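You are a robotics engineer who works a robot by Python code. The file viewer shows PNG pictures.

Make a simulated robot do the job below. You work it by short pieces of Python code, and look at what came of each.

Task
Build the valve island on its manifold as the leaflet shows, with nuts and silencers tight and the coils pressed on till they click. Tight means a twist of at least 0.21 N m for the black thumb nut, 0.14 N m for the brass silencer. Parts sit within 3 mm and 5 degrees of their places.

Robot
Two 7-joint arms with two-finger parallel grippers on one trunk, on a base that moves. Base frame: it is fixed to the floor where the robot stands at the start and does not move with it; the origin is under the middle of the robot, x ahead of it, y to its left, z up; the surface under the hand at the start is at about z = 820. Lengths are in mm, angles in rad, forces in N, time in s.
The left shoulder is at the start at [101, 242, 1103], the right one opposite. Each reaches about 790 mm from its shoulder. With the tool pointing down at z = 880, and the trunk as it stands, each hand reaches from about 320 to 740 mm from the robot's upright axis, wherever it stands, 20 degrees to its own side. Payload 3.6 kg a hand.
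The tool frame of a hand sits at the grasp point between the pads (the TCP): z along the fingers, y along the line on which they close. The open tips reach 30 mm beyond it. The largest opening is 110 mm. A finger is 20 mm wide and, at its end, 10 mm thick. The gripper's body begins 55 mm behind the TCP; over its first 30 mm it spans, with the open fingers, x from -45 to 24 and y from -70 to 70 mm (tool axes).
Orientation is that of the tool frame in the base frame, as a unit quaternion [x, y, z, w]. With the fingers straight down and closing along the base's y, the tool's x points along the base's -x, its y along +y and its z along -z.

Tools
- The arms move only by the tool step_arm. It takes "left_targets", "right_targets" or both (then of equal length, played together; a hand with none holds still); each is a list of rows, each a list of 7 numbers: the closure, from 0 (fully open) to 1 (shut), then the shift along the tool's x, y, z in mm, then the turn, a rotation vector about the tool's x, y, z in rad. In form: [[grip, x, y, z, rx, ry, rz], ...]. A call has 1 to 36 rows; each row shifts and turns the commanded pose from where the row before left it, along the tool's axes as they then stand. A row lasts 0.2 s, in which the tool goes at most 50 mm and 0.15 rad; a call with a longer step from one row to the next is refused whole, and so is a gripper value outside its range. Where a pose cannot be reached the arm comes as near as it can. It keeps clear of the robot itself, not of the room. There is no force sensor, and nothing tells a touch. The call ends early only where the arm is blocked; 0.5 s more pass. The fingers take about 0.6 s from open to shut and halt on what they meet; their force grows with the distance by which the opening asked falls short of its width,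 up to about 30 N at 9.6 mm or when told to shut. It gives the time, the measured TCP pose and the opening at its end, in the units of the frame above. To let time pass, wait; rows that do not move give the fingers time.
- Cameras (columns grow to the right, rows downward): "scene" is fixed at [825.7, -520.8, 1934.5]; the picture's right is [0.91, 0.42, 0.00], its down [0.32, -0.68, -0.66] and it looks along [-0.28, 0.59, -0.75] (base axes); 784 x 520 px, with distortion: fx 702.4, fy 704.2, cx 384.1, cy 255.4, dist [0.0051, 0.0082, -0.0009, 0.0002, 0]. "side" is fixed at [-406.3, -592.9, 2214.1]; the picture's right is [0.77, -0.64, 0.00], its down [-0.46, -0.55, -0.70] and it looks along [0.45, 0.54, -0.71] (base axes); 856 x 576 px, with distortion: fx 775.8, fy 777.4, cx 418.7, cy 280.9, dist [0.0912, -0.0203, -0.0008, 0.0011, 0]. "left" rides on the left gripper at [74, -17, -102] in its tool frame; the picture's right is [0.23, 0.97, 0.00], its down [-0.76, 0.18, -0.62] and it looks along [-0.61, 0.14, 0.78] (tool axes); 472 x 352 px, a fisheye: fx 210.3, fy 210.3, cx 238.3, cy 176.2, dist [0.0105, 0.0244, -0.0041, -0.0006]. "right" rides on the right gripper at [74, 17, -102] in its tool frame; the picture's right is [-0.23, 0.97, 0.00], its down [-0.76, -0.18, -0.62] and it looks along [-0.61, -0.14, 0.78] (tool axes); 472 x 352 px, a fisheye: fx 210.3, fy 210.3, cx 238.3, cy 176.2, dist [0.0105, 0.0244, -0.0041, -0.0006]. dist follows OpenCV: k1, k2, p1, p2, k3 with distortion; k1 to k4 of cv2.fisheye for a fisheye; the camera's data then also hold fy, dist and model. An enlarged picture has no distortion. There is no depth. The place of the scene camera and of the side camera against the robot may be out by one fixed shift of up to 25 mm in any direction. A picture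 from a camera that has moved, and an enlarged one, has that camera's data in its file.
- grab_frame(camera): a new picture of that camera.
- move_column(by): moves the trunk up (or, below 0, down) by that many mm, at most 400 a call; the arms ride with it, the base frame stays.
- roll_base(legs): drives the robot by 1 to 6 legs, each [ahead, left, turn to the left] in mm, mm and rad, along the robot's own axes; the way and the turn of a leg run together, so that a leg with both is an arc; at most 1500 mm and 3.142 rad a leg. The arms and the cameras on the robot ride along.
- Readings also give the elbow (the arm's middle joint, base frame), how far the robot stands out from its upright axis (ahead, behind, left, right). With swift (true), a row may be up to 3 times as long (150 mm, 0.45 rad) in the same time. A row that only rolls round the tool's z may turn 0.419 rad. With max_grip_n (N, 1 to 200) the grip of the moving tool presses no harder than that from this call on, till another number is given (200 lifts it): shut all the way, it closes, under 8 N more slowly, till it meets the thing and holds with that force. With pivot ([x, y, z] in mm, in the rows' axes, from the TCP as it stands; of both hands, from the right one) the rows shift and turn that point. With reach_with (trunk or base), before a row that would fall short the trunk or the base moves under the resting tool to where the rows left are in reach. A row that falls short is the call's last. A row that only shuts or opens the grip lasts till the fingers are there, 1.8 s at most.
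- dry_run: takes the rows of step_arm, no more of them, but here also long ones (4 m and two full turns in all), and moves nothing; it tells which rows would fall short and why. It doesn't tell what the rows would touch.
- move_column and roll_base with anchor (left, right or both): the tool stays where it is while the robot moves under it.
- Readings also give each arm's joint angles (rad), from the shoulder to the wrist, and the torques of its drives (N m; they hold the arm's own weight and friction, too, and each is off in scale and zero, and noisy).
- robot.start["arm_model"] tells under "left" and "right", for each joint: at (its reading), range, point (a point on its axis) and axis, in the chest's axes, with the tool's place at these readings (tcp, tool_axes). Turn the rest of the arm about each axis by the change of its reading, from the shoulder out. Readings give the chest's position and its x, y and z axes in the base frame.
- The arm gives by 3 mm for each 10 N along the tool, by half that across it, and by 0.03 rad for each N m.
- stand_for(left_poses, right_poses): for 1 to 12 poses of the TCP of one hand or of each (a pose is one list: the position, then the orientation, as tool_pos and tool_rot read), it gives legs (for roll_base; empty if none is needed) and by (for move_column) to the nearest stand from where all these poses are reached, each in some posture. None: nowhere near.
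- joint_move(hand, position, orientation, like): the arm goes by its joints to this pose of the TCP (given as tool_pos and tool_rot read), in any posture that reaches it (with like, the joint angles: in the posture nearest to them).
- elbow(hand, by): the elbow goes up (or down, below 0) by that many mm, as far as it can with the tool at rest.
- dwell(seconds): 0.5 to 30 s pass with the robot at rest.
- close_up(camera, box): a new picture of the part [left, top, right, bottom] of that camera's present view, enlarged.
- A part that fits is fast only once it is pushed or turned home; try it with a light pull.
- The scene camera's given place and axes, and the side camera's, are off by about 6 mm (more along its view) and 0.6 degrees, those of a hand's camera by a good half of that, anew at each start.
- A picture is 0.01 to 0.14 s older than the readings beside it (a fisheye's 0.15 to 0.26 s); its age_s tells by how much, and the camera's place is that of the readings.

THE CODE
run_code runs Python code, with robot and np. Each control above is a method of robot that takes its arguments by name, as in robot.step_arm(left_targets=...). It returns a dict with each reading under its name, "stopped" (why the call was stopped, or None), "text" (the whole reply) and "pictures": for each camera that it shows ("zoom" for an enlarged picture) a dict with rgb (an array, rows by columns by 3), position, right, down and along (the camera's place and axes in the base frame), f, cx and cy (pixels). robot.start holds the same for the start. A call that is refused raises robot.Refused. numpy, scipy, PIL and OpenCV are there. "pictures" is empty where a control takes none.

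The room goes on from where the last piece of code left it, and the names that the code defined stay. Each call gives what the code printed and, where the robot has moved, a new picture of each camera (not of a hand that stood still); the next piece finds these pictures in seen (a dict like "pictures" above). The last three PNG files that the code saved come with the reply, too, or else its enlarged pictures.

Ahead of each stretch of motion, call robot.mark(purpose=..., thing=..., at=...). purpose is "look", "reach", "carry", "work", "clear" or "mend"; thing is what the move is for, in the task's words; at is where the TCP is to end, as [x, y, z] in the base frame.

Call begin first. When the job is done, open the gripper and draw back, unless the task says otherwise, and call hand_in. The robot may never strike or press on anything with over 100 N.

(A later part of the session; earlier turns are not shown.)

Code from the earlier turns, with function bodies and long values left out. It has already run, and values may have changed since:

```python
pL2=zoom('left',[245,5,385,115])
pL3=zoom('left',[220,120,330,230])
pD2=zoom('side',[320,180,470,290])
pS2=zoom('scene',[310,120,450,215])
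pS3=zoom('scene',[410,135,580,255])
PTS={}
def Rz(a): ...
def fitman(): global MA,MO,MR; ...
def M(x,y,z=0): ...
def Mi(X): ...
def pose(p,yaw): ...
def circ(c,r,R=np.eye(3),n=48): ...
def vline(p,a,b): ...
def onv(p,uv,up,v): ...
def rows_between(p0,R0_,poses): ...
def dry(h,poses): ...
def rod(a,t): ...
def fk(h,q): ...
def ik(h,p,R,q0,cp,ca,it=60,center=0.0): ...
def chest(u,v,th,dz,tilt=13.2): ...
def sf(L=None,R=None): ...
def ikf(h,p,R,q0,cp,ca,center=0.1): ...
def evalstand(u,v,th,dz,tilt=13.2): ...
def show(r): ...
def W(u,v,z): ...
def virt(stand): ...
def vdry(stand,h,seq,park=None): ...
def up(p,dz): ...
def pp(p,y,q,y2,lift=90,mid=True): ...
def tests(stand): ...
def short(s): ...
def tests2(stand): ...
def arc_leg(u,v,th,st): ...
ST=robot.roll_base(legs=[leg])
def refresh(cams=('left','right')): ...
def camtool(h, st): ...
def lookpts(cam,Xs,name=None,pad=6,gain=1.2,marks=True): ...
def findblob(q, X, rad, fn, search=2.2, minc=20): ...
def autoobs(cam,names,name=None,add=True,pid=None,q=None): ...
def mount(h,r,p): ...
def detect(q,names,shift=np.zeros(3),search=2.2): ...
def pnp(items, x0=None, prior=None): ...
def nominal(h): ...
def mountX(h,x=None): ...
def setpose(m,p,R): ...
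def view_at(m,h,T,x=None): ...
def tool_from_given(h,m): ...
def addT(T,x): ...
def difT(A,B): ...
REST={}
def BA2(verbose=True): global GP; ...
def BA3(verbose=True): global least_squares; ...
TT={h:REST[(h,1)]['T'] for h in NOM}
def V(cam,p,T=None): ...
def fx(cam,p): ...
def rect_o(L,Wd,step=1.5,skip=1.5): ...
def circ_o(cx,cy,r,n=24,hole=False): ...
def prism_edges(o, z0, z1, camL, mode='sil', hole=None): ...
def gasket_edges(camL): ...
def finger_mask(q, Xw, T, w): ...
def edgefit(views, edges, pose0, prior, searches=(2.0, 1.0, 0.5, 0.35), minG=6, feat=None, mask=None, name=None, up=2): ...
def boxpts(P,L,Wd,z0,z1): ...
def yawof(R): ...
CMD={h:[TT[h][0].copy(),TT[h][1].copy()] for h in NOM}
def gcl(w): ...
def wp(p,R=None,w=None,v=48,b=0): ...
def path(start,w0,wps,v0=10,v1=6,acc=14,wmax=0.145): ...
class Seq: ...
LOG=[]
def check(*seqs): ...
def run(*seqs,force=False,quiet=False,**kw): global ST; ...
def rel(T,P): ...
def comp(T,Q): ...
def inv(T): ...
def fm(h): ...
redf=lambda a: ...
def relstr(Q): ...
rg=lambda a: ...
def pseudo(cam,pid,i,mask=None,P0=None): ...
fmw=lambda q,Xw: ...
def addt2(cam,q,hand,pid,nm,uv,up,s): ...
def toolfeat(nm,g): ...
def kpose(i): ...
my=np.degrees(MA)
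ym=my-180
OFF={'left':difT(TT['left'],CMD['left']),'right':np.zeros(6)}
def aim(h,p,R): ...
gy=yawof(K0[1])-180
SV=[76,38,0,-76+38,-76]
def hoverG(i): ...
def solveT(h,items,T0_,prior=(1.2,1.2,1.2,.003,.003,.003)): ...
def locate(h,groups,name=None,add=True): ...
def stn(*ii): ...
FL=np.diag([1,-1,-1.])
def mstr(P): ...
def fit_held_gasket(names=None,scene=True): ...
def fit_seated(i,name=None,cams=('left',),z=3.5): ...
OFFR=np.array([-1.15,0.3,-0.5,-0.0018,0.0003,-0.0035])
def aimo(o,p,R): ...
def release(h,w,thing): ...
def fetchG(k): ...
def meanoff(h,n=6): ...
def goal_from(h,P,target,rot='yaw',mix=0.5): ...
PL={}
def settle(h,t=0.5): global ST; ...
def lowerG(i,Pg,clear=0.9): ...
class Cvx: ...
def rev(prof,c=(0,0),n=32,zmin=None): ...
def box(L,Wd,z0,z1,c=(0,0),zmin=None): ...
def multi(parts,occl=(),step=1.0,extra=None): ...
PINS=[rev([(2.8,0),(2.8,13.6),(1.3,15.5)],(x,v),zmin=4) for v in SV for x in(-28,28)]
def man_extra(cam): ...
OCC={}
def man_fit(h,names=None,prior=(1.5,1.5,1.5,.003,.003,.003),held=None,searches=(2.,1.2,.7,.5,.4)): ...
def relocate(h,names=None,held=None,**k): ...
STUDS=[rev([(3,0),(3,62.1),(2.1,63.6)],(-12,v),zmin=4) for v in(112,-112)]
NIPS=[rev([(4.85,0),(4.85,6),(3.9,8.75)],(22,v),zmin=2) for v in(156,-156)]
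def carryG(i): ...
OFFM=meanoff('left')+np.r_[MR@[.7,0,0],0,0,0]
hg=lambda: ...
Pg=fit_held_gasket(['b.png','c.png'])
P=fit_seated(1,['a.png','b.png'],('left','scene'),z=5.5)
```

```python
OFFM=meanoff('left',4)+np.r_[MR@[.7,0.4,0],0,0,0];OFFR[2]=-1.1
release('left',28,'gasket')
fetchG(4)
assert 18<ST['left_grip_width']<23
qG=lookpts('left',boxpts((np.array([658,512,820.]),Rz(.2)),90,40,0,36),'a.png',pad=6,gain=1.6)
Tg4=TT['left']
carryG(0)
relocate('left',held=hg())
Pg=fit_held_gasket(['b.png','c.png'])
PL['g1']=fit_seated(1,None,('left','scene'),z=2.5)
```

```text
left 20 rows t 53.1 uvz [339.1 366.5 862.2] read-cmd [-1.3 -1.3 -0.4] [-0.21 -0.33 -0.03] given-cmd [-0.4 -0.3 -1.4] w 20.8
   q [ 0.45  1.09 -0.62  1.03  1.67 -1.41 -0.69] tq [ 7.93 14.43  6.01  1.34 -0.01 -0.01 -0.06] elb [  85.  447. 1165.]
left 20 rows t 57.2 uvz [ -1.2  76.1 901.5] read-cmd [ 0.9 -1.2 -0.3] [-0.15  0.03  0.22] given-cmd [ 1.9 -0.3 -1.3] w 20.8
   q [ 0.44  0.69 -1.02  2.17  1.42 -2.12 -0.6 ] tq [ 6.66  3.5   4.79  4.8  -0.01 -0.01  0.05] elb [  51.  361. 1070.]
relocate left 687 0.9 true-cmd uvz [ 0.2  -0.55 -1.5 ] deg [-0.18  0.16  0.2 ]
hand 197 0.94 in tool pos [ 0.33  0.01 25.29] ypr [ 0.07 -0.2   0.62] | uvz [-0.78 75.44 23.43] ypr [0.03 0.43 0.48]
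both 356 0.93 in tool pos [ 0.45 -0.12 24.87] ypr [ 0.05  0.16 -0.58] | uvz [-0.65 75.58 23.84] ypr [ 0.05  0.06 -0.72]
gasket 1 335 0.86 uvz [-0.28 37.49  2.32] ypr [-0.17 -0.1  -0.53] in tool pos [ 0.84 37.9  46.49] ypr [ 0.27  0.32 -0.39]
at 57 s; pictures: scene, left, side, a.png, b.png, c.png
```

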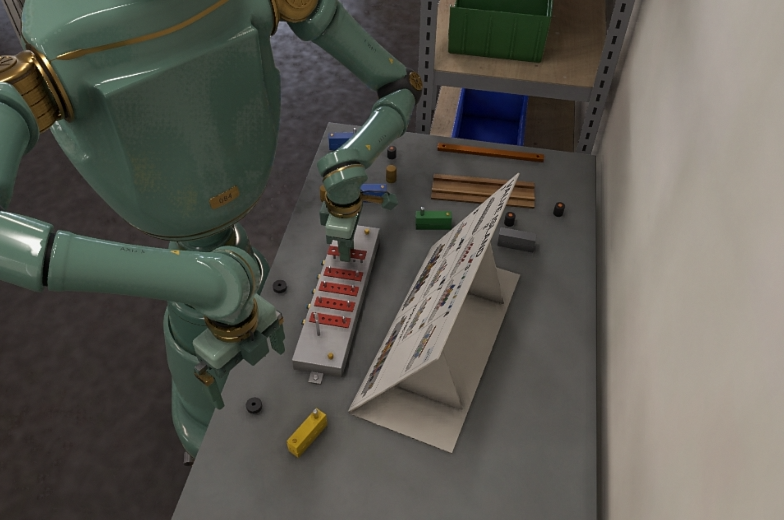

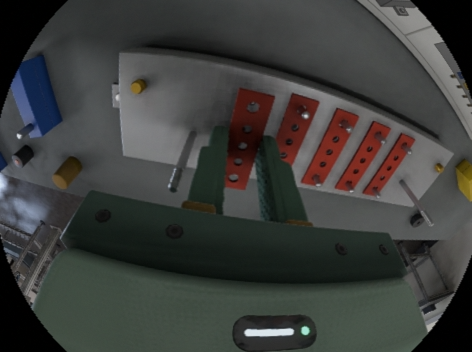

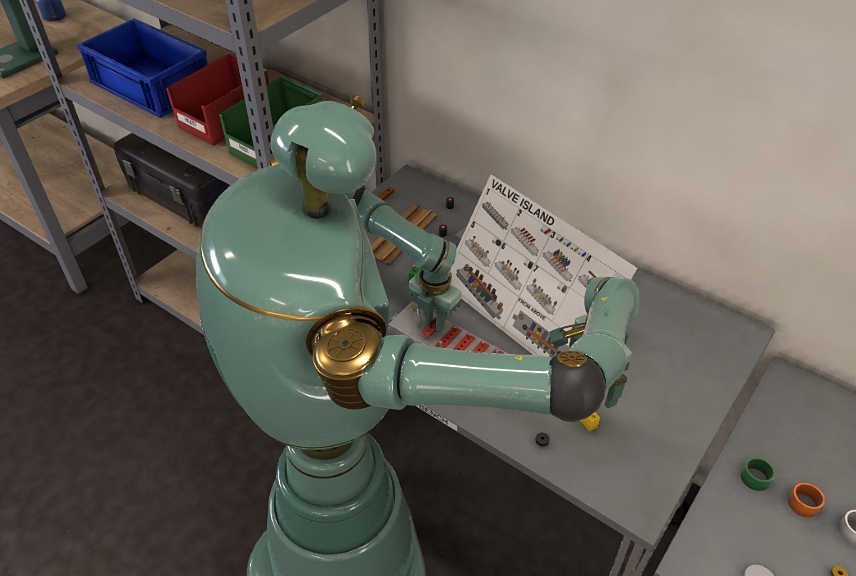

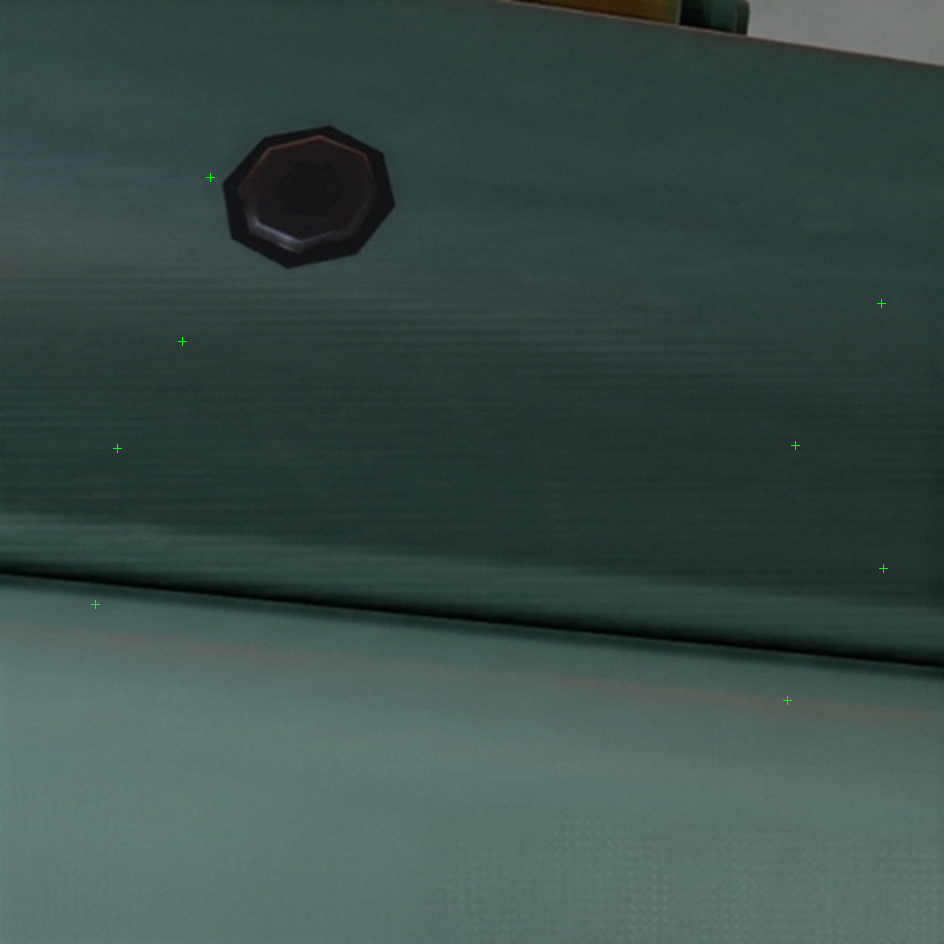

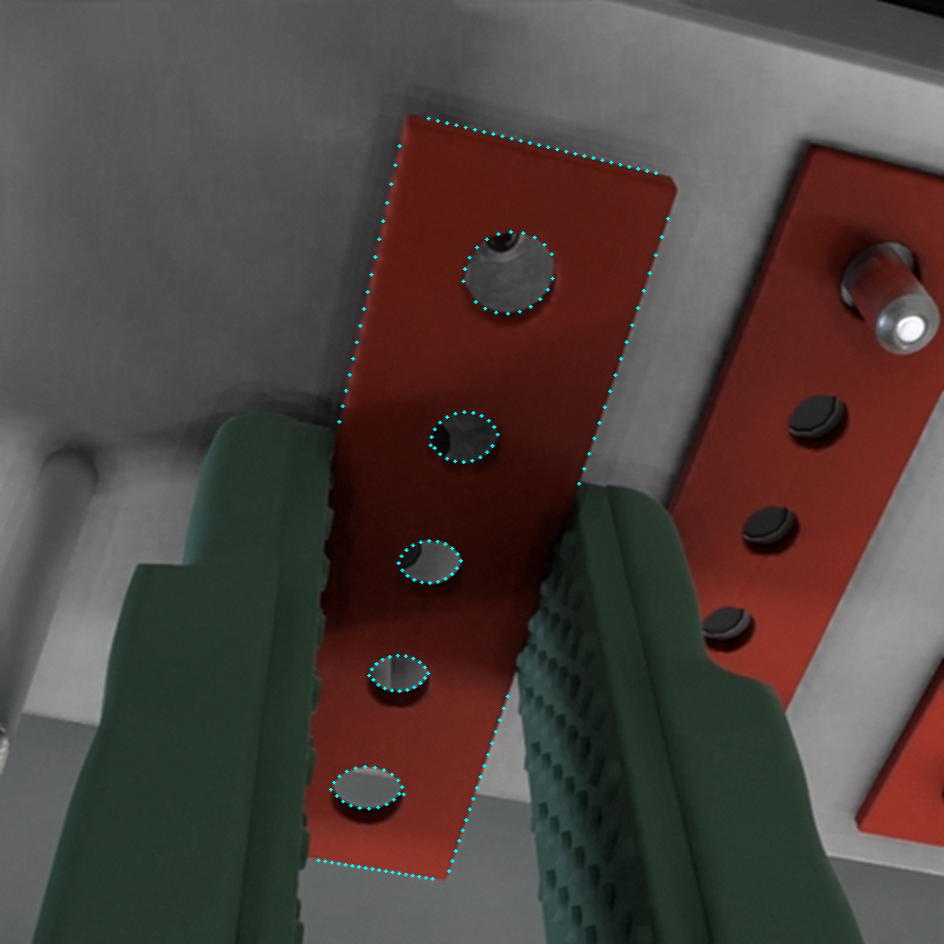

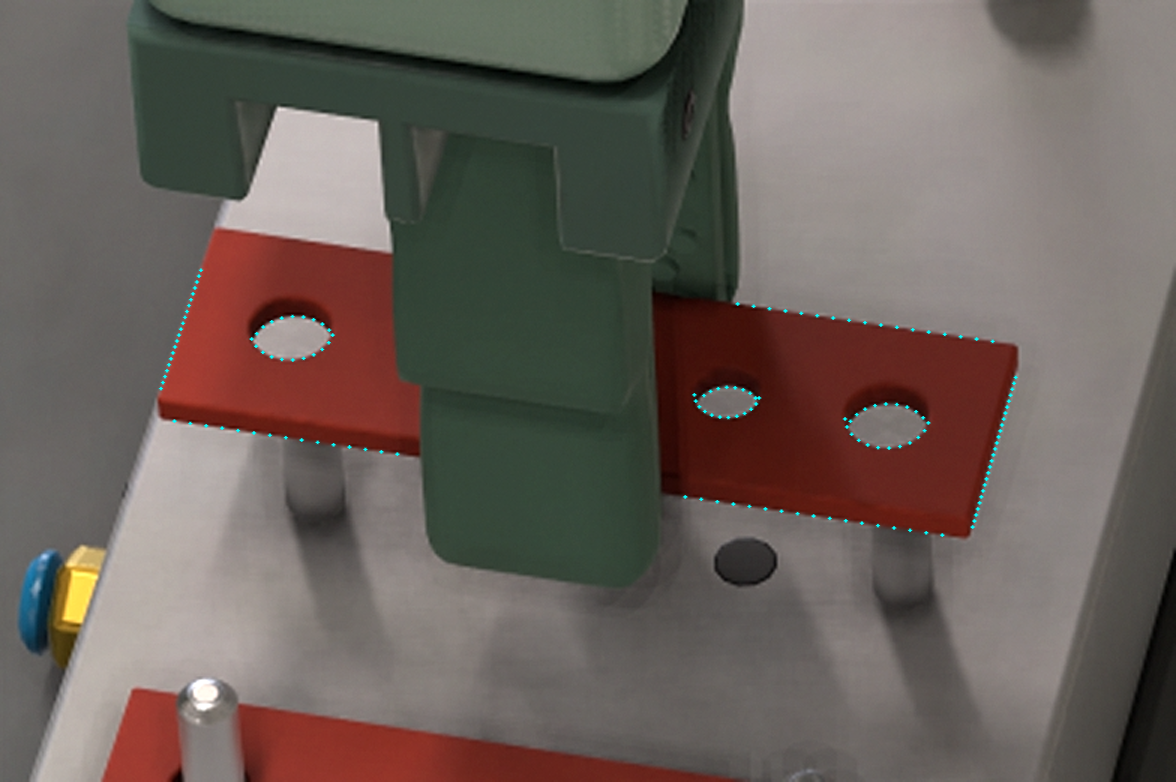

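```python
lowerG(0,Pg)
relocate('left',held=hg())
P=fit_seated(0,['a.png'],('left','scene'),z=5.5)
qs=lookpts('scene',boxpts((np.array([479,493,820.]),Rz(.43)),84,30,0,56),'b.png',pad=3,marks=False,gain=1.5)
qd=lookpts('side',boxpts((np.array([479,493,820.]),Rz(.43)),84,30,0,56),'c.png',pad=3,marks=False,gain=1.5)
```

```text
shift uvz [  0.58   0.41 -18.19]
left 5 rows t 58.3 uvz [ -0.6  76.5 883.3] read-cmd [ 0.1 -0.9 -0.2] [-0.07 -0.05  0.22] given-cmd [ 1.2 -1.3 -0.9] w 20.8
   q [ 0.42  0.68 -1.02  2.12  1.35 -2.06 -0.66] tq [ 6.49  2.92  4.74  4.93 -0.12  0.13 -0.03] elb [  44.  364. 1064.]
relocate left 731 0.87 true-cmd uvz [-0.58 -1.03  1.52] deg [-0.09  0.09  0.17]
gasket 0 221 0.88 uvz [-0.37 75.14  6.95] ypr [ 0.11  0.14 -0.76] in tool pos [ 0.95  0.26 26.6 ] ypr [-0.03  0.12 -0.65]
at 58 s; pictures: scene, left, side, a.png, b.png, c.png
```

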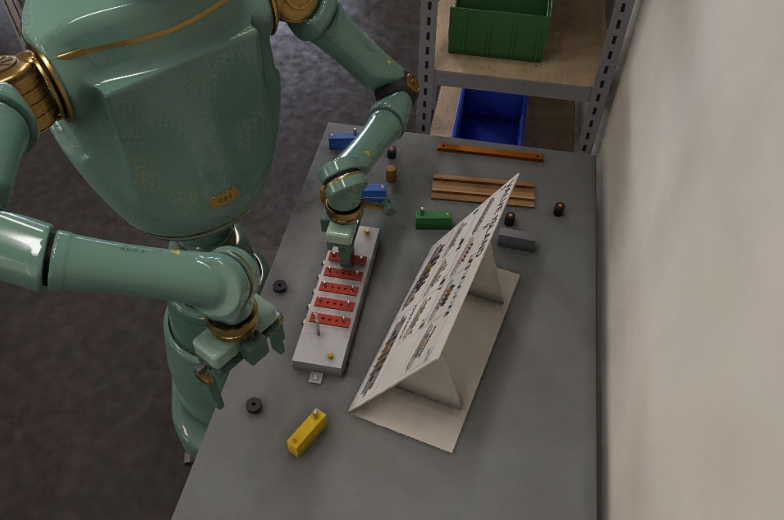

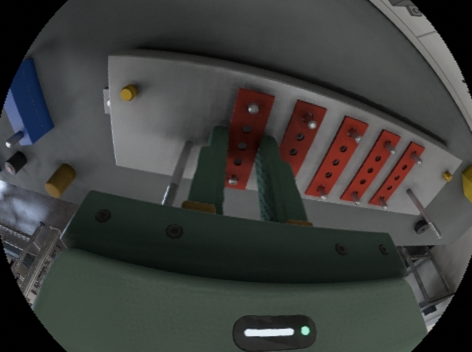

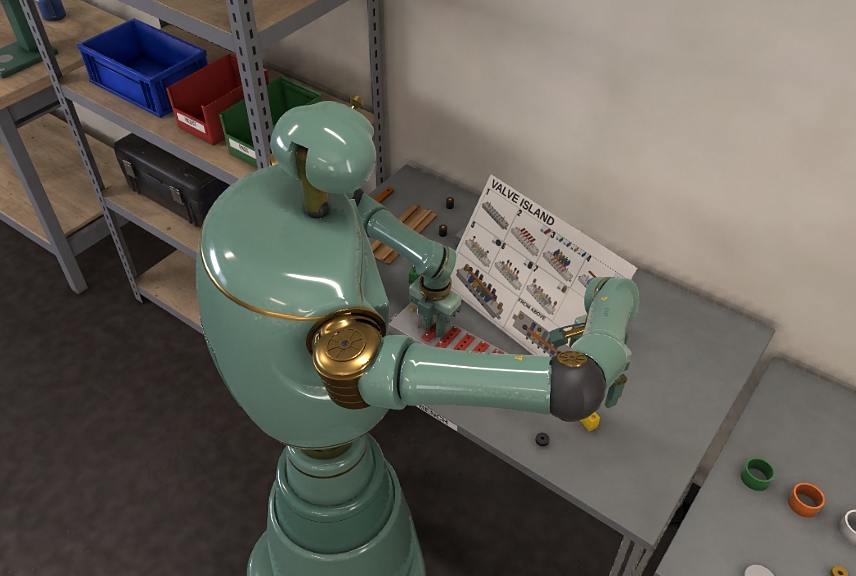

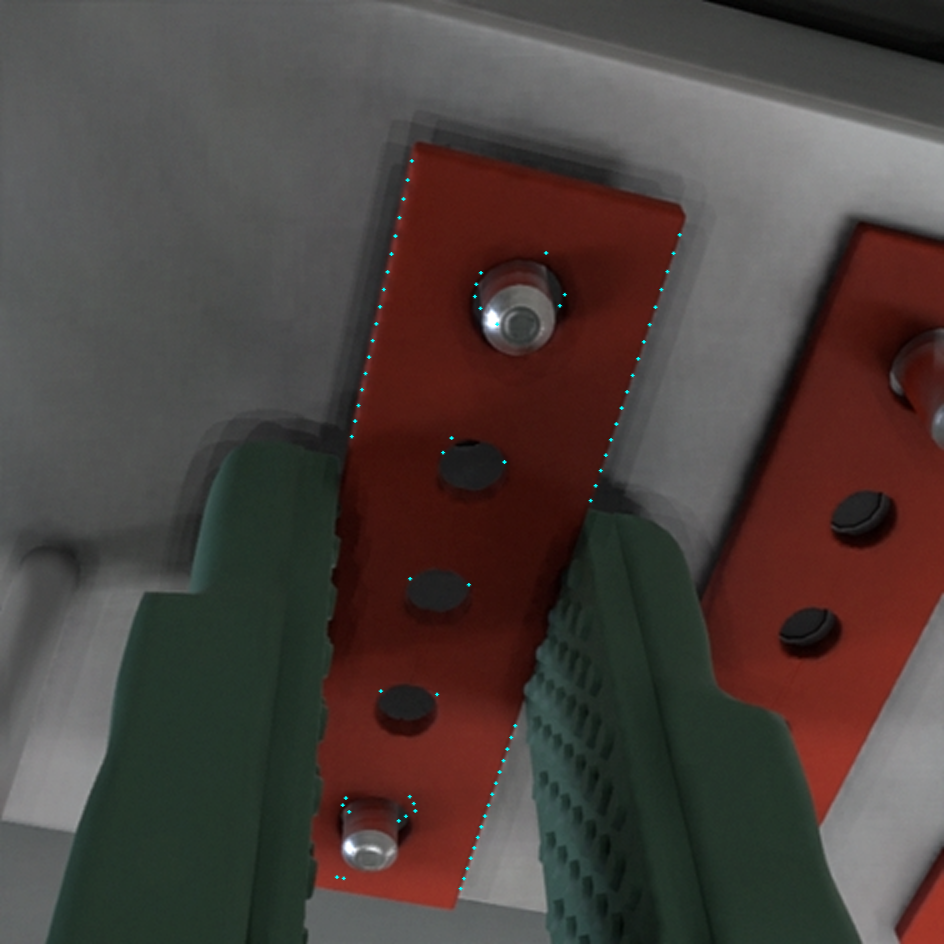

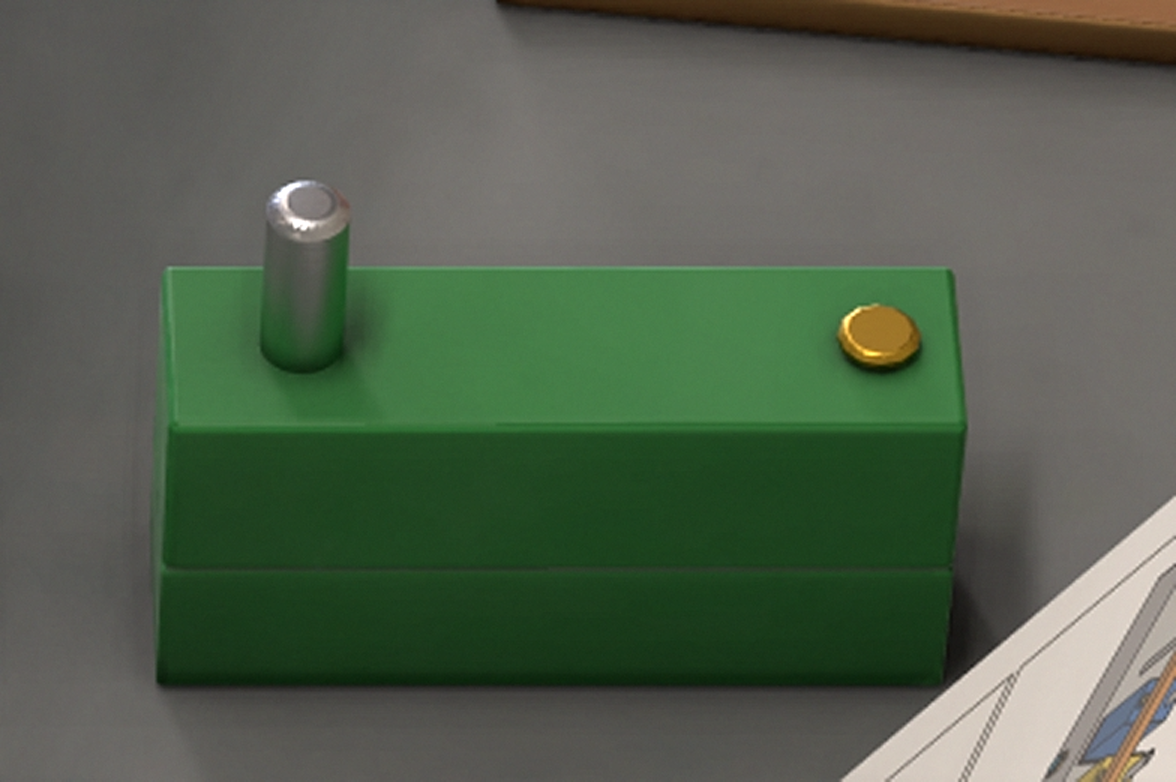

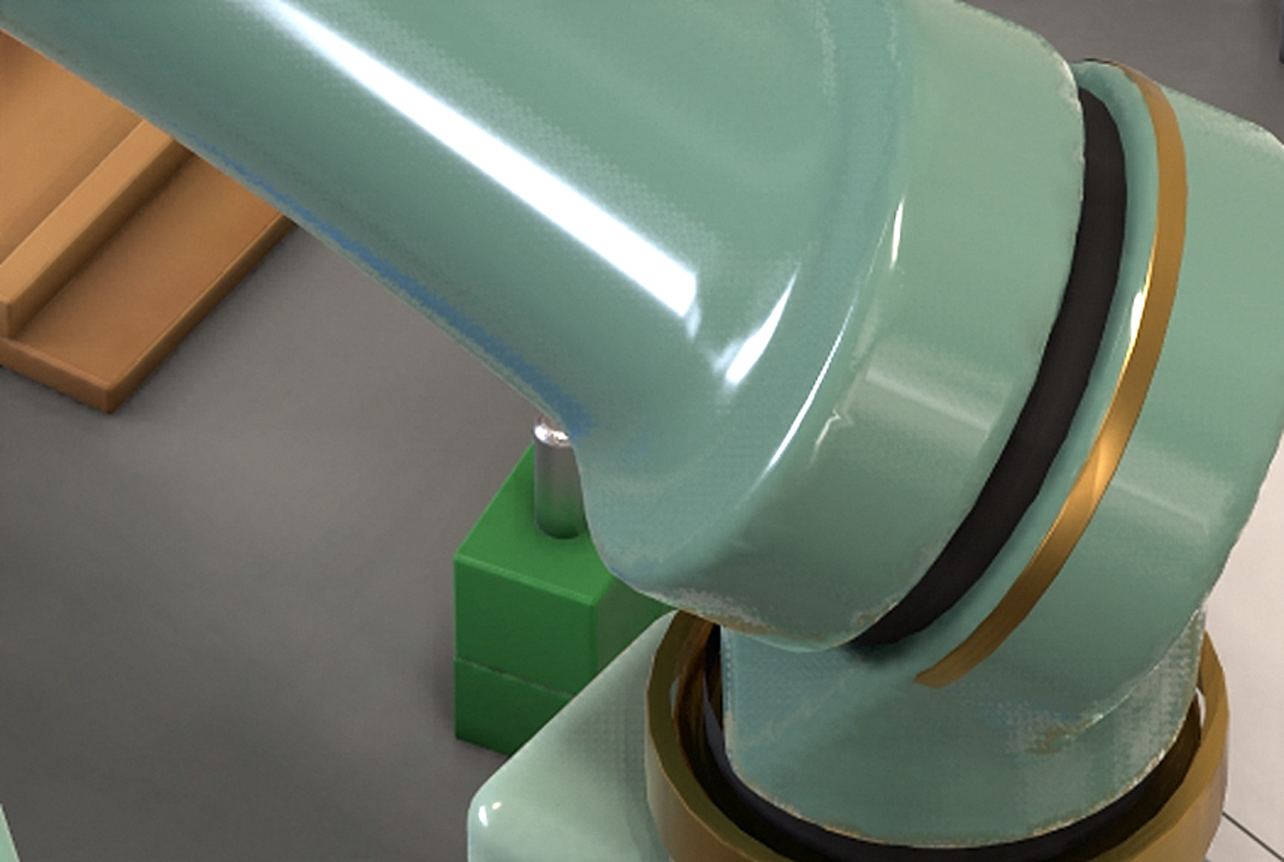

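```python
refresh(['right']);TT['right']=[l for l in LOG if l['h']=='right'][-1]['read']
Pm,inf=edgefit([lookpts('right',[M(u,v,z) for u in(-46,46) for v in(-176,-60) for z in(0,60)],pad=3)],multi(PINS+STUDS+NIPS,extra=man_extra),(MO,MR),(1.,1.,1.,.002,.002,.002),searches=(2.,1.2,.7,.5),minG=3,mask=fm('right'),name='a.png');print(inf)
TT['right']=comp((MO,MR),rel(Pm,TT['right']));OFF['right']=difT(TT['right'],CMD['right']);print(OFF['right'].round(4))
VH=34.5
def bbox(L,Wd,z0,z1,b=0.5,zmin=None):
    V=[]
    for x in(-1,1):
        for y in(-1,1):
            for z,s in((z0,-1),(z1,1)): V+=[[x*L/2,y*(Wd/2-b),z-s*b],[x*(L/2-b),y*Wd/2,z-s*b],[x*(L/2-b),y*(Wd/2-b),z]]
    return Cvx(V,zmin)
def valve_parts(stem=True,H=VH,sx=25,bx=-30,zmin=None):
    P=[bbox(76,22,0,H,.5,zmin)]
    if stem: P+=[rev([(4,H),(4,H+17.2),(2.2,H+19)],(sx,0),zmin=H+2),rev([(3.9,H),(3.9,H+1),(3,H+1.7)],(bx,0),zmin=H+.3)]
    return P
Y0=(np.array([472.4,-58.2,820.]),Rz(np.radians(78.3)))
vy=[lookpts(c,boxpts(Y0,84,30,0,56),pad=3) for c in('right','scene')]
Y1,inf=edgefit(vy,multi([bbox(76,22,0,VH)]),Y0,[2,2,2,1e-5,1e-5,.03],searches=(2,1.2,.7,.5),minG=3,mask=fm('right'));print(inf,Y1[0],yawof(Y1[1]))
for k,part in enumerate(valve_parts()[1:]):
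    Pq,inf=edgefit(vy,multi([part],step=.5),Y1,[2,2,2,1e-5,1e-5,1e-5],searches=(1.5,1,.7,.5),minG=3);print(k,inf)
for H in(34,34.5,35):
    for L,Wd in((76,22),):
        Pq,inf=edgefit(vy,multi(valve_parts(H=H)),Y1,[2,2,2,1e-5,1e-5,.03],searches=(1,.7,.5),minG=3,name=['b.png','c.png'] if H==34 else None);print(H,inf['inl'],Pq[0].round(2))
```

```text
{'sd': array([0.052, 0.114, 0.118, 0.001, 0.001, 0.   ]), 'n': 503, 'inl': 0.89, 'dx': array([ 0.116, -0.467,  0.57 ,  0.001, -0.003, -0.001])}
[ 0.2452 -0.165  -0.1442 -0.0023 -0.0017 -0.0024]
{'sd': array([0.009, 0.009, 0.022, 0.   , 0.   , 0.   ]), 'n': 499, 'inl': 0.62, 'dx': array([ 0.741,  0.587, -0.277,  0.   ,  0.   , -0.001])} [471.97542837 -57.35507726 819.72310702] 78.24191762844633
0 {'sd': array([0.011, 0.017, 0.052, 0.   , 0.   , 0.   ]), 'n': 155, 'inl': 0.75, 'dx': array([ 0.083,  0.024,  0.469, -0.   ,  0.   , -0.   ])}
1 {'sd': array([0.029, 0.035, 0.07 , 0.   , 0.   , 0.   ]), 'n': 52, 'inl': 0.71, 'dx': array([-0.048, -0.402,  0.639, -0.   ,  0.   ,  0.   ])}
34 0.63 [471.9  -57.3  820.16]
34.5 0.62 [471.97 -57.34 819.73]
35 0.78 [472.07 -57.39 819.42]
at 58 s; pictures: a.png, b.png, c.png
```

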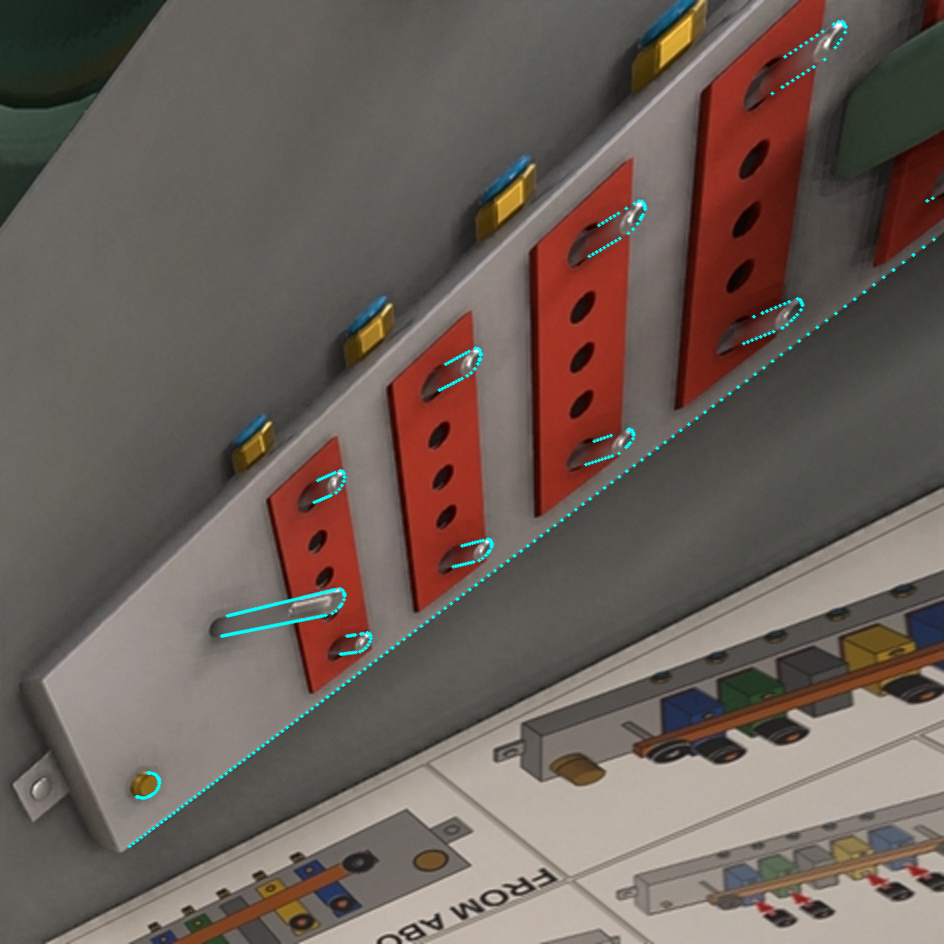

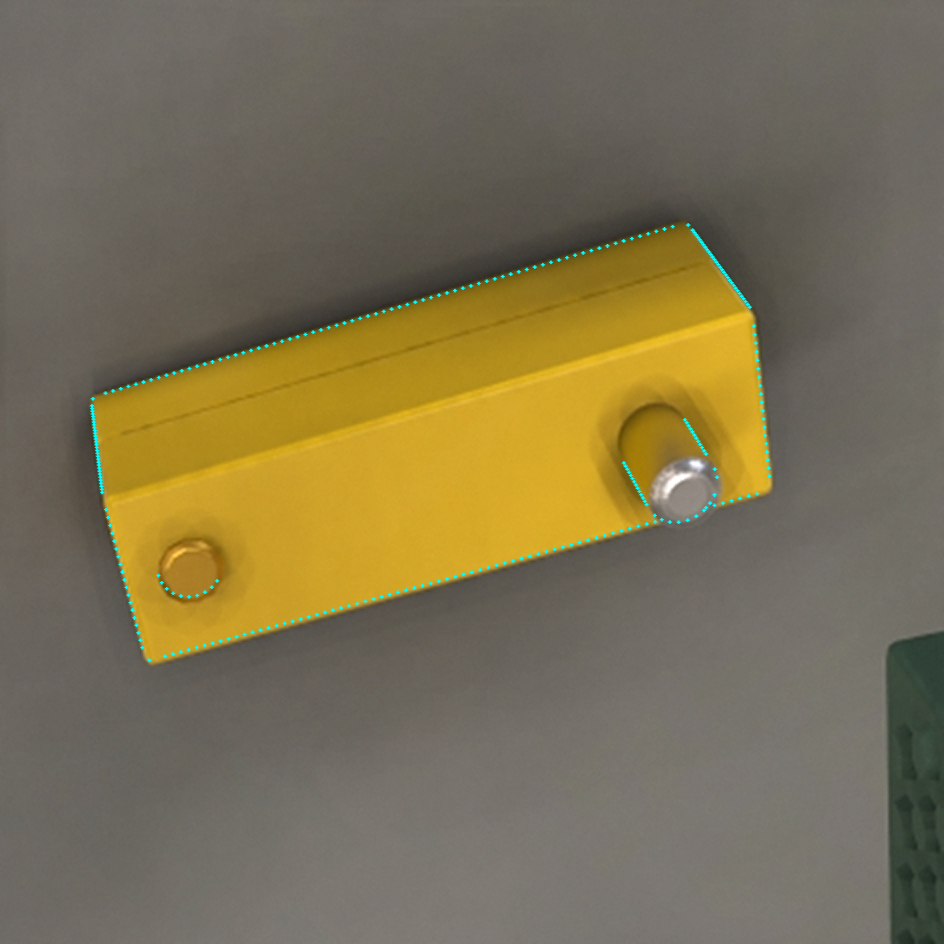

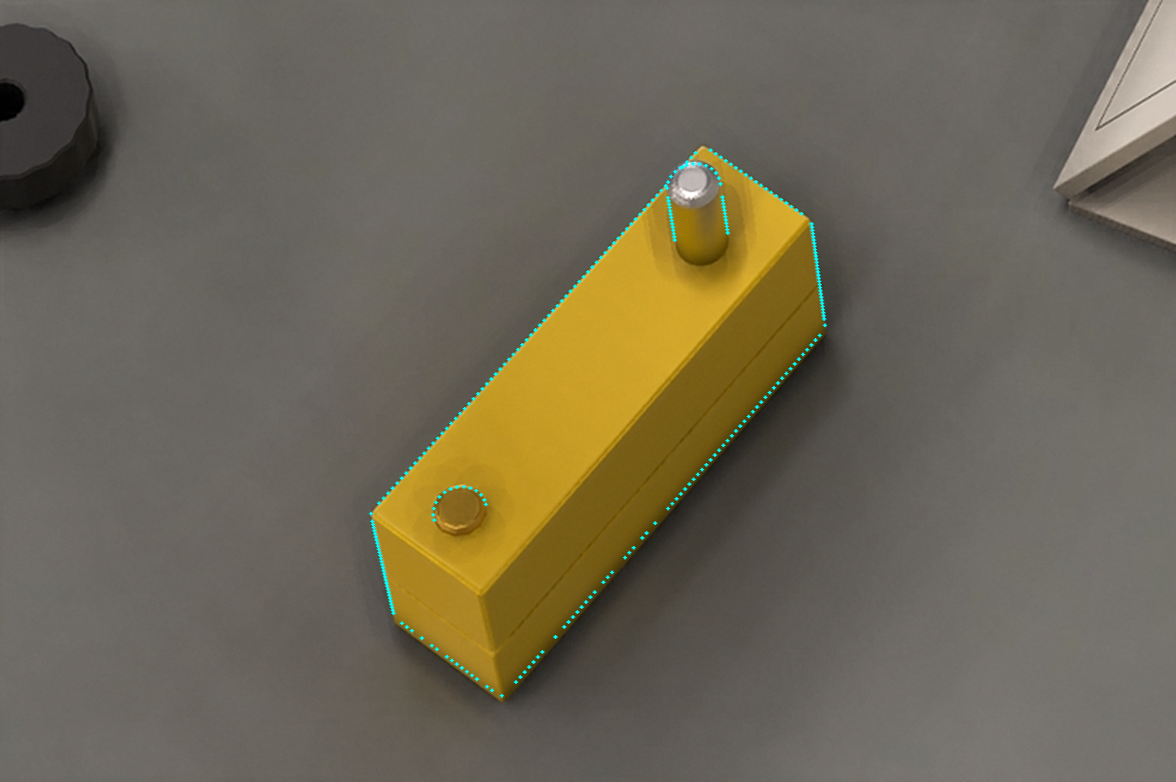

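```python
for H in(35,35.5,36,36.5):
    for st in(18,19):
        parts=[bbox(76,22,0,H,.35),rev([(4,H),(4,H+st-1.8),(2.2,H+st)],(25,0),zmin=H+2)]
        Pq,inf=edgefit(vy,multi(parts),Y1,[2,2,2,1e-5,1e-5,.03],searches=(1,.7,.5,.5),minG=3);print(H,st,inf['inl'],inf['n'],Pq[0].round(2))
def valve_parts(stem=True,H=36,zmin=None):
    P=[bbox(76,22,0,H,.35,zmin)]
    if stem: P+=[rev([(4,H),(4,H+17.2),(2.2,H+19)],(25,0),zmin=H+2),rev([(3.9,H),(3.9,H+1),(3,H+1.7)],(-30,0),zmin=H+.3)]
    return P
print({n:PTS[n].round(1) for n in PTS if n[0] in 'BCN'})
```

```text
35 18 0.84 574 [472.1  -57.42 819.38]
35 19 0.86 574 [472.1  -57.41 819.39]
35.5 18 0.89 574 [472.1  -57.42 819.1 ]
35.5 19 0.91 571 [472.1  -57.41 819.1 ]
36 18 0.69 575 [472.06 -57.38 818.74]
36 19 0.7 574 [472.06 -57.38 818.72]
36.5 18 0.63 577 [471.93 -57.32 818.59]
36.5 19 0.64 576 [472.08 -57.37 818.15]
{'Bb0': array([342.6, 523. , 856.3]), 'Bb1': array([157.4, 635. , 856.3]), 'Bg': array([504.7, 505.1, 856.3]), 'By': array([465.8, -87. , 856.3]), 'C0': array([211.7, 555.3, 844.8]), 'C1': array([300.9, 663.3, 844.8]), 'C2': array([624.4, 570.1, 844.8]), 'C3': array([713.2, 643.4, 844.8]), 'N0': array([264.8, 201.5, 833.8]), 'N1': array([359.3, -47.9, 833.8])}
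at 58 s; pictures: none, as the robot has not moved
```

```python
ZT=819.2;VH=35.5
def valve_parts(stem=True,H=VH,zmin=None):
    P=[bbox(76,22,0,H,.35,zmin)]
    if stem: P+=[rev([(4,H),(4,H+17.0),(2.2,H+18.8)],(25,0),zmin=H+2),rev([(3.9,H),(3.9,H+1),(3,H+1.7)],(-30,0),zmin=H+.3)]
    return P
S2,S3,D2=V('scene',pS2),V('scene',pS3),V('side',pD2);L2=V('left',pL2,REST[('left',0)]['T']);L3=V('left',pL3,REST[('left',0)]['T'])
VAL={'yellow':(np.array([472.1,-57.4,ZT]),Y1[1])}
for n,c,a,vs_,stem in(('green',[477.5,492.4],204.7,[qs,L3,D2],True),('blue0',[315.4,510.4],204.8,[S2,L2],True),('blue1',[184.2,648.5],26.7,[S2,L2],True),('grey',[657.5,511.5],11,[None,L3],False)):
    P0=(np.r_[c,ZT],Rz(np.radians(a)))
    if n=='grey': vs_[0]=lookpts('scene',boxpts(P0,84,30,0,40),pad=3)
    Pq,inf=edgefit(vs_,multi(valve_parts(stem)),P0,[2,2,.3,1e-5,1e-5,.03],searches=(2,1.2,.7,.5),minG=3,name={'grey':['a.png','b.png'],'blue1':['c.png']}.get(n));VAL[n]=Pq;print(n,inf['inl'],inf['n'],Pq[0].round(2),round(yawof(Pq[1]),2),Mi(Pq[0]).round(1))
```

```text
green 0.8 886 [477.65 492.56 818.88] -155.28 [152.1 232.9 -32.4]
blue0 0.78 603 [315.35 510.61 819.01] -154.59 [ -1.3 288.8 -32.3]
blue1 0.85 571 [184.4  648.5  819.01] 26.18 [-96.  453.7 -32.3]
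grey 0.7 435 [657.8  513.11 819.23] 9.98 [332.  210.3 -32.1]
at 58 s; pictures: c.png, a.png, b.png
```

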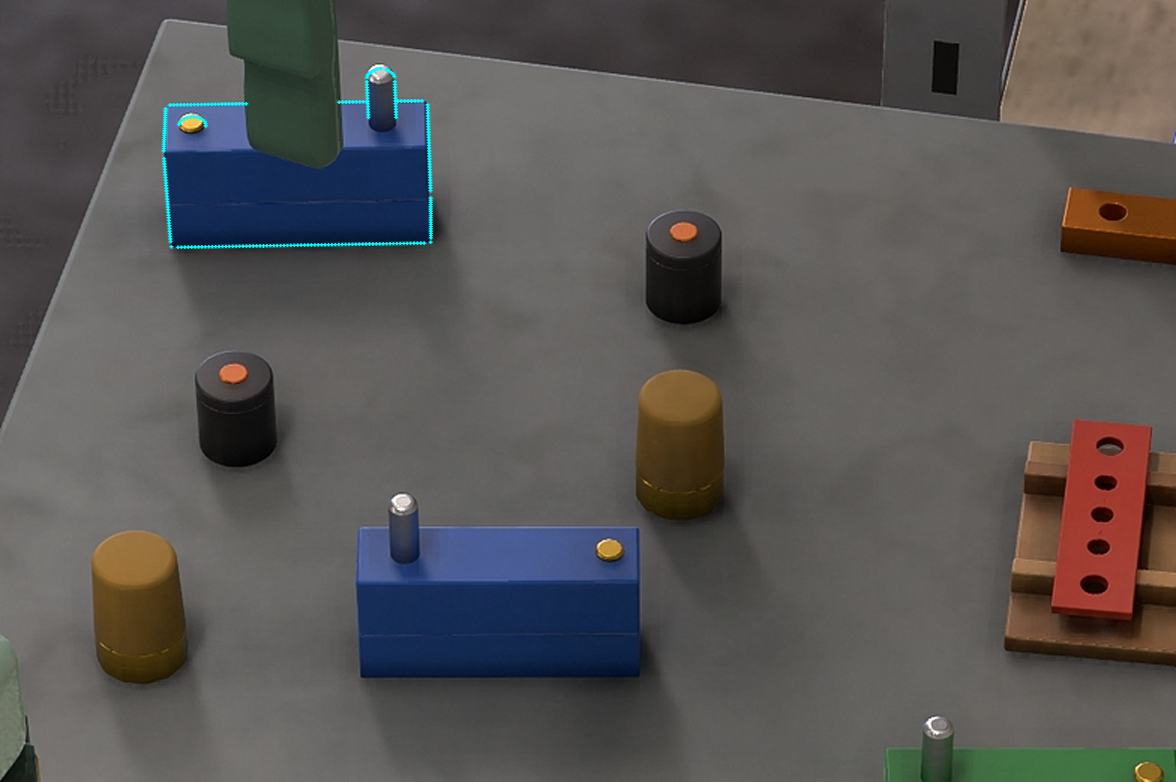

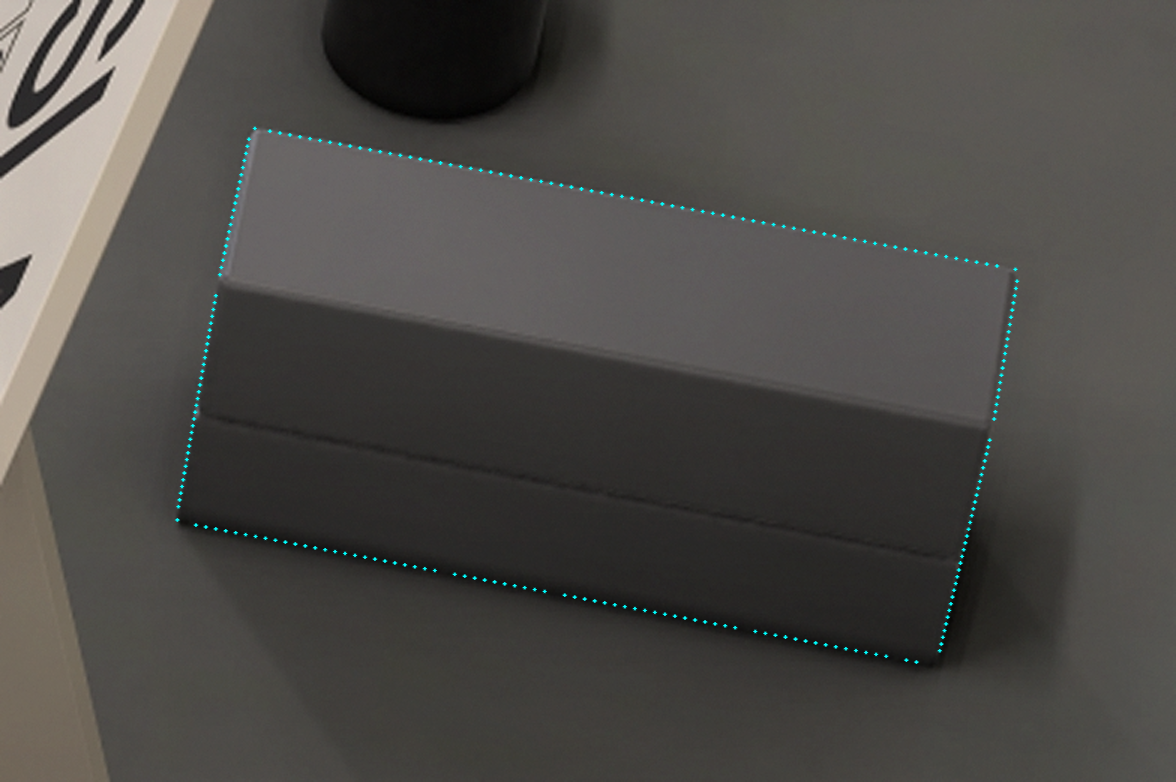

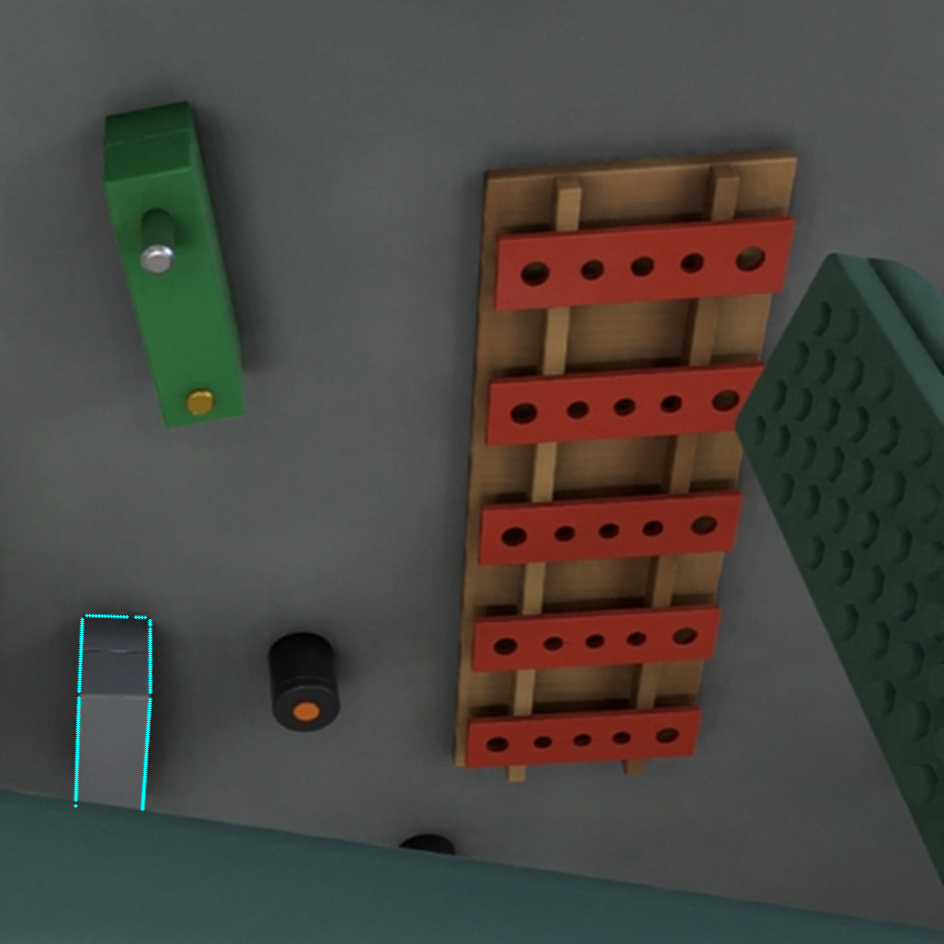

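```python
ZV=ZT+VH-20+30
def tooly(P,flip=False):
    y=yawof(P[1])-(0 if flip else 180)
    return (y+270)%360-270
OFFT=np.array([-0.3,-0.2,-0.7,0,0,0.])
def hoverV(i): return M(0,SV[i],15.5+5+45.5)
release('left',28,'gasket')
P=VAL['green'];yg=tooly(P,True);print(yg)
pg,Rg=aimo(OFFT,np.r_[P[0][:2],ZV],yg);p0=CMD['left'][0]
s=Seq('left').go(wp(np.r_[p0[:2],940],v=28,b=18,w=28),wp(W(70,135,952),None,36,b=40),wp(np.r_[pg[:2],922],Rg,42,b=24),wp(pg,Rg,42,v=20),v1=5).wait().grip(0)
robot.mark(purpose='reach',thing='green valve',at=list(map(float,pg)))
run(s)
assert 17<ST['left_grip_width']<23
OFFM=np.r_[MR@[.3,-.4,-1.1],0,0,0]
ph,Rh=aimo(OFFM,hoverV(3),my)
s=Seq('left').go(wp(up(pg,45),v=22,b=22),wp(W(85,200,965),yg+45,b=50),wp(W(30,80,985),yg+115,b=50),wp(np.r_[ph[:2],965],Rh,b=22),wp(ph,Rh,v=18),v1=3).wait(2)
print(check(s))
robot.mark(purpose='carry',thing='green valve',at=list(map(float,M(0,SV[3],48))))
run(s)
```

```text
-155.27840157430106
left 13 rows t 62.2 uvz [152.4 233.  865.4] read-cmd [-0.9 -1.6 -1.2] [-0.14  0.09 -0.24] given-cmd [-0.3 -0.7  0.2] w 21.3
   q [ 0.14  1.15 -0.65  1.92  1.39 -1.49 -1.24] tq [6.01 9.8  5.89 2.74 0.04 0.1  0.  ] elb [  50.  483. 1163.]
(28, 'every row is in reach')
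left 28 rows t 68.1 uvz [ -0.3 -37.6 918.4] read-cmd [ 1.3  0.1 -2.2] [-0.13  0.1   0.01] given-cmd [ 1.8  0.9 -4.2] w 21.3
   q [ 0.75  0.41 -1.18  1.86  1.54 -2.14  2.63] tq [11.4  -0.39  5.85  4.29  0.06  0.01  0.  ] elb [  67.  244. 1080.]
at 68 s; pictures: scene, left, side
```

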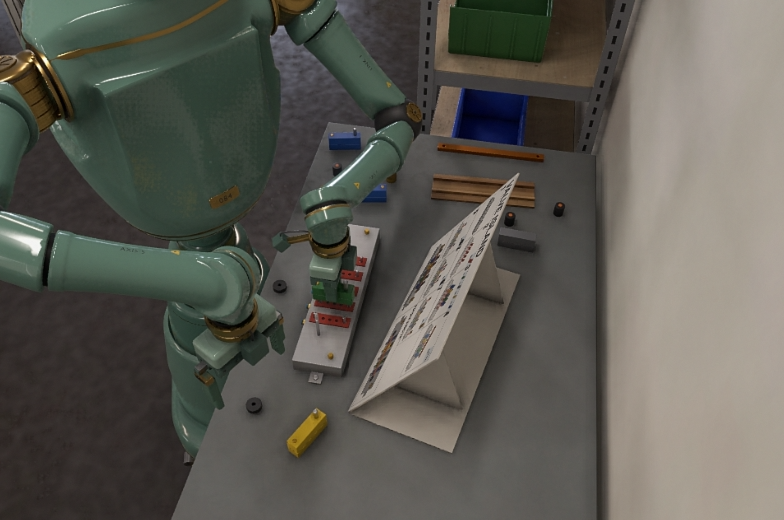

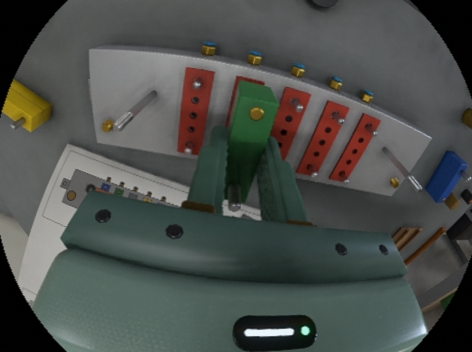

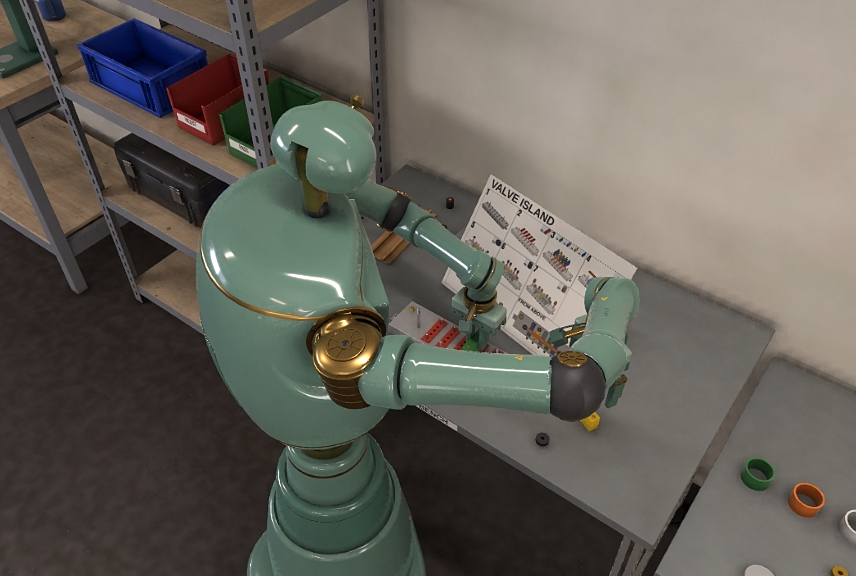

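```python
def heldV(h,flip): return comp(TT[h],(np.array([0,0,45.5]),FL@Rz(np.pi) if flip else FL))
def fit_held_valve(h,flip,stem=True,names=None,cams=('scene',),P0=None,reloc=True):
    P0=heldV(h,flip) if P0 is None else P0
    if reloc:
        Q=rel(TT[h],P0);relocate(h,names and names[:1],held=[box(79,24,-1,VH+1).at(rel((MO,MR),P0))],searches=(2.5,1.5,.9,.5,.4));P0=comp(TT[h],Q)
    msk=lambda q,Xw:finger_mask(q,Xw,TT[h],21)|np.any([o.hides(Mi(q['position']),Mi(Xw),.4) for o in list(OCC.values())+STUDS],0)
    q=lookpts(h,boxpts(P0,82,26,0,VH+(18 if stem else 0)),pad=3)
    P,inf=edgefit([q],multi(valve_parts(stem)),P0,[3,.5,1.,.005,.005,.01],searches=(2.5,1.5,.8,.5,.4),minG=3,mask=msk)
    print('hand',inf['n'],inf['inl'],'in tool',rel(TT[h],P)[0].round(2),'|',mstr(P))
    vs_=[q]+[lookpts(c,boxpts(P,84,30,0,VH+18),pad=3) for c in cams]
    P,inf=edgefit(vs_,multi(valve_parts(stem)),P,[2,1,1.5,.01,.02,.01],searches=(1.2,.8,.5,.4),minG=3,mask=msk,name=names and names[1:])
    print('both',inf['n'],inf['inl'],'in tool',rel(TT[h],P)[0].round(2),'|',mstr(P))
    return P
Pv=fit_held_valve('left',True,names=['a.png','b.png','c.png'])
```

```text
relocate left 769 0.85 true-cmd uvz [ 0.82  0.52 -3.21] deg [ 0.1   0.18 -0.06]
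hand 193 0.87 in tool [ 0.95 -0.15 47.03] | uvz [ -0.58 -37.14  16.87] ypr [-0.04  0.87 -0.3 ]
both 352 0.73 in tool [ 0.82 -0.   46.07] | uvz [ -0.45 -36.99  17.82] ypr [0.34 0.8  0.1 ]
at 68 s; pictures: a.png, b.png, c.png
```

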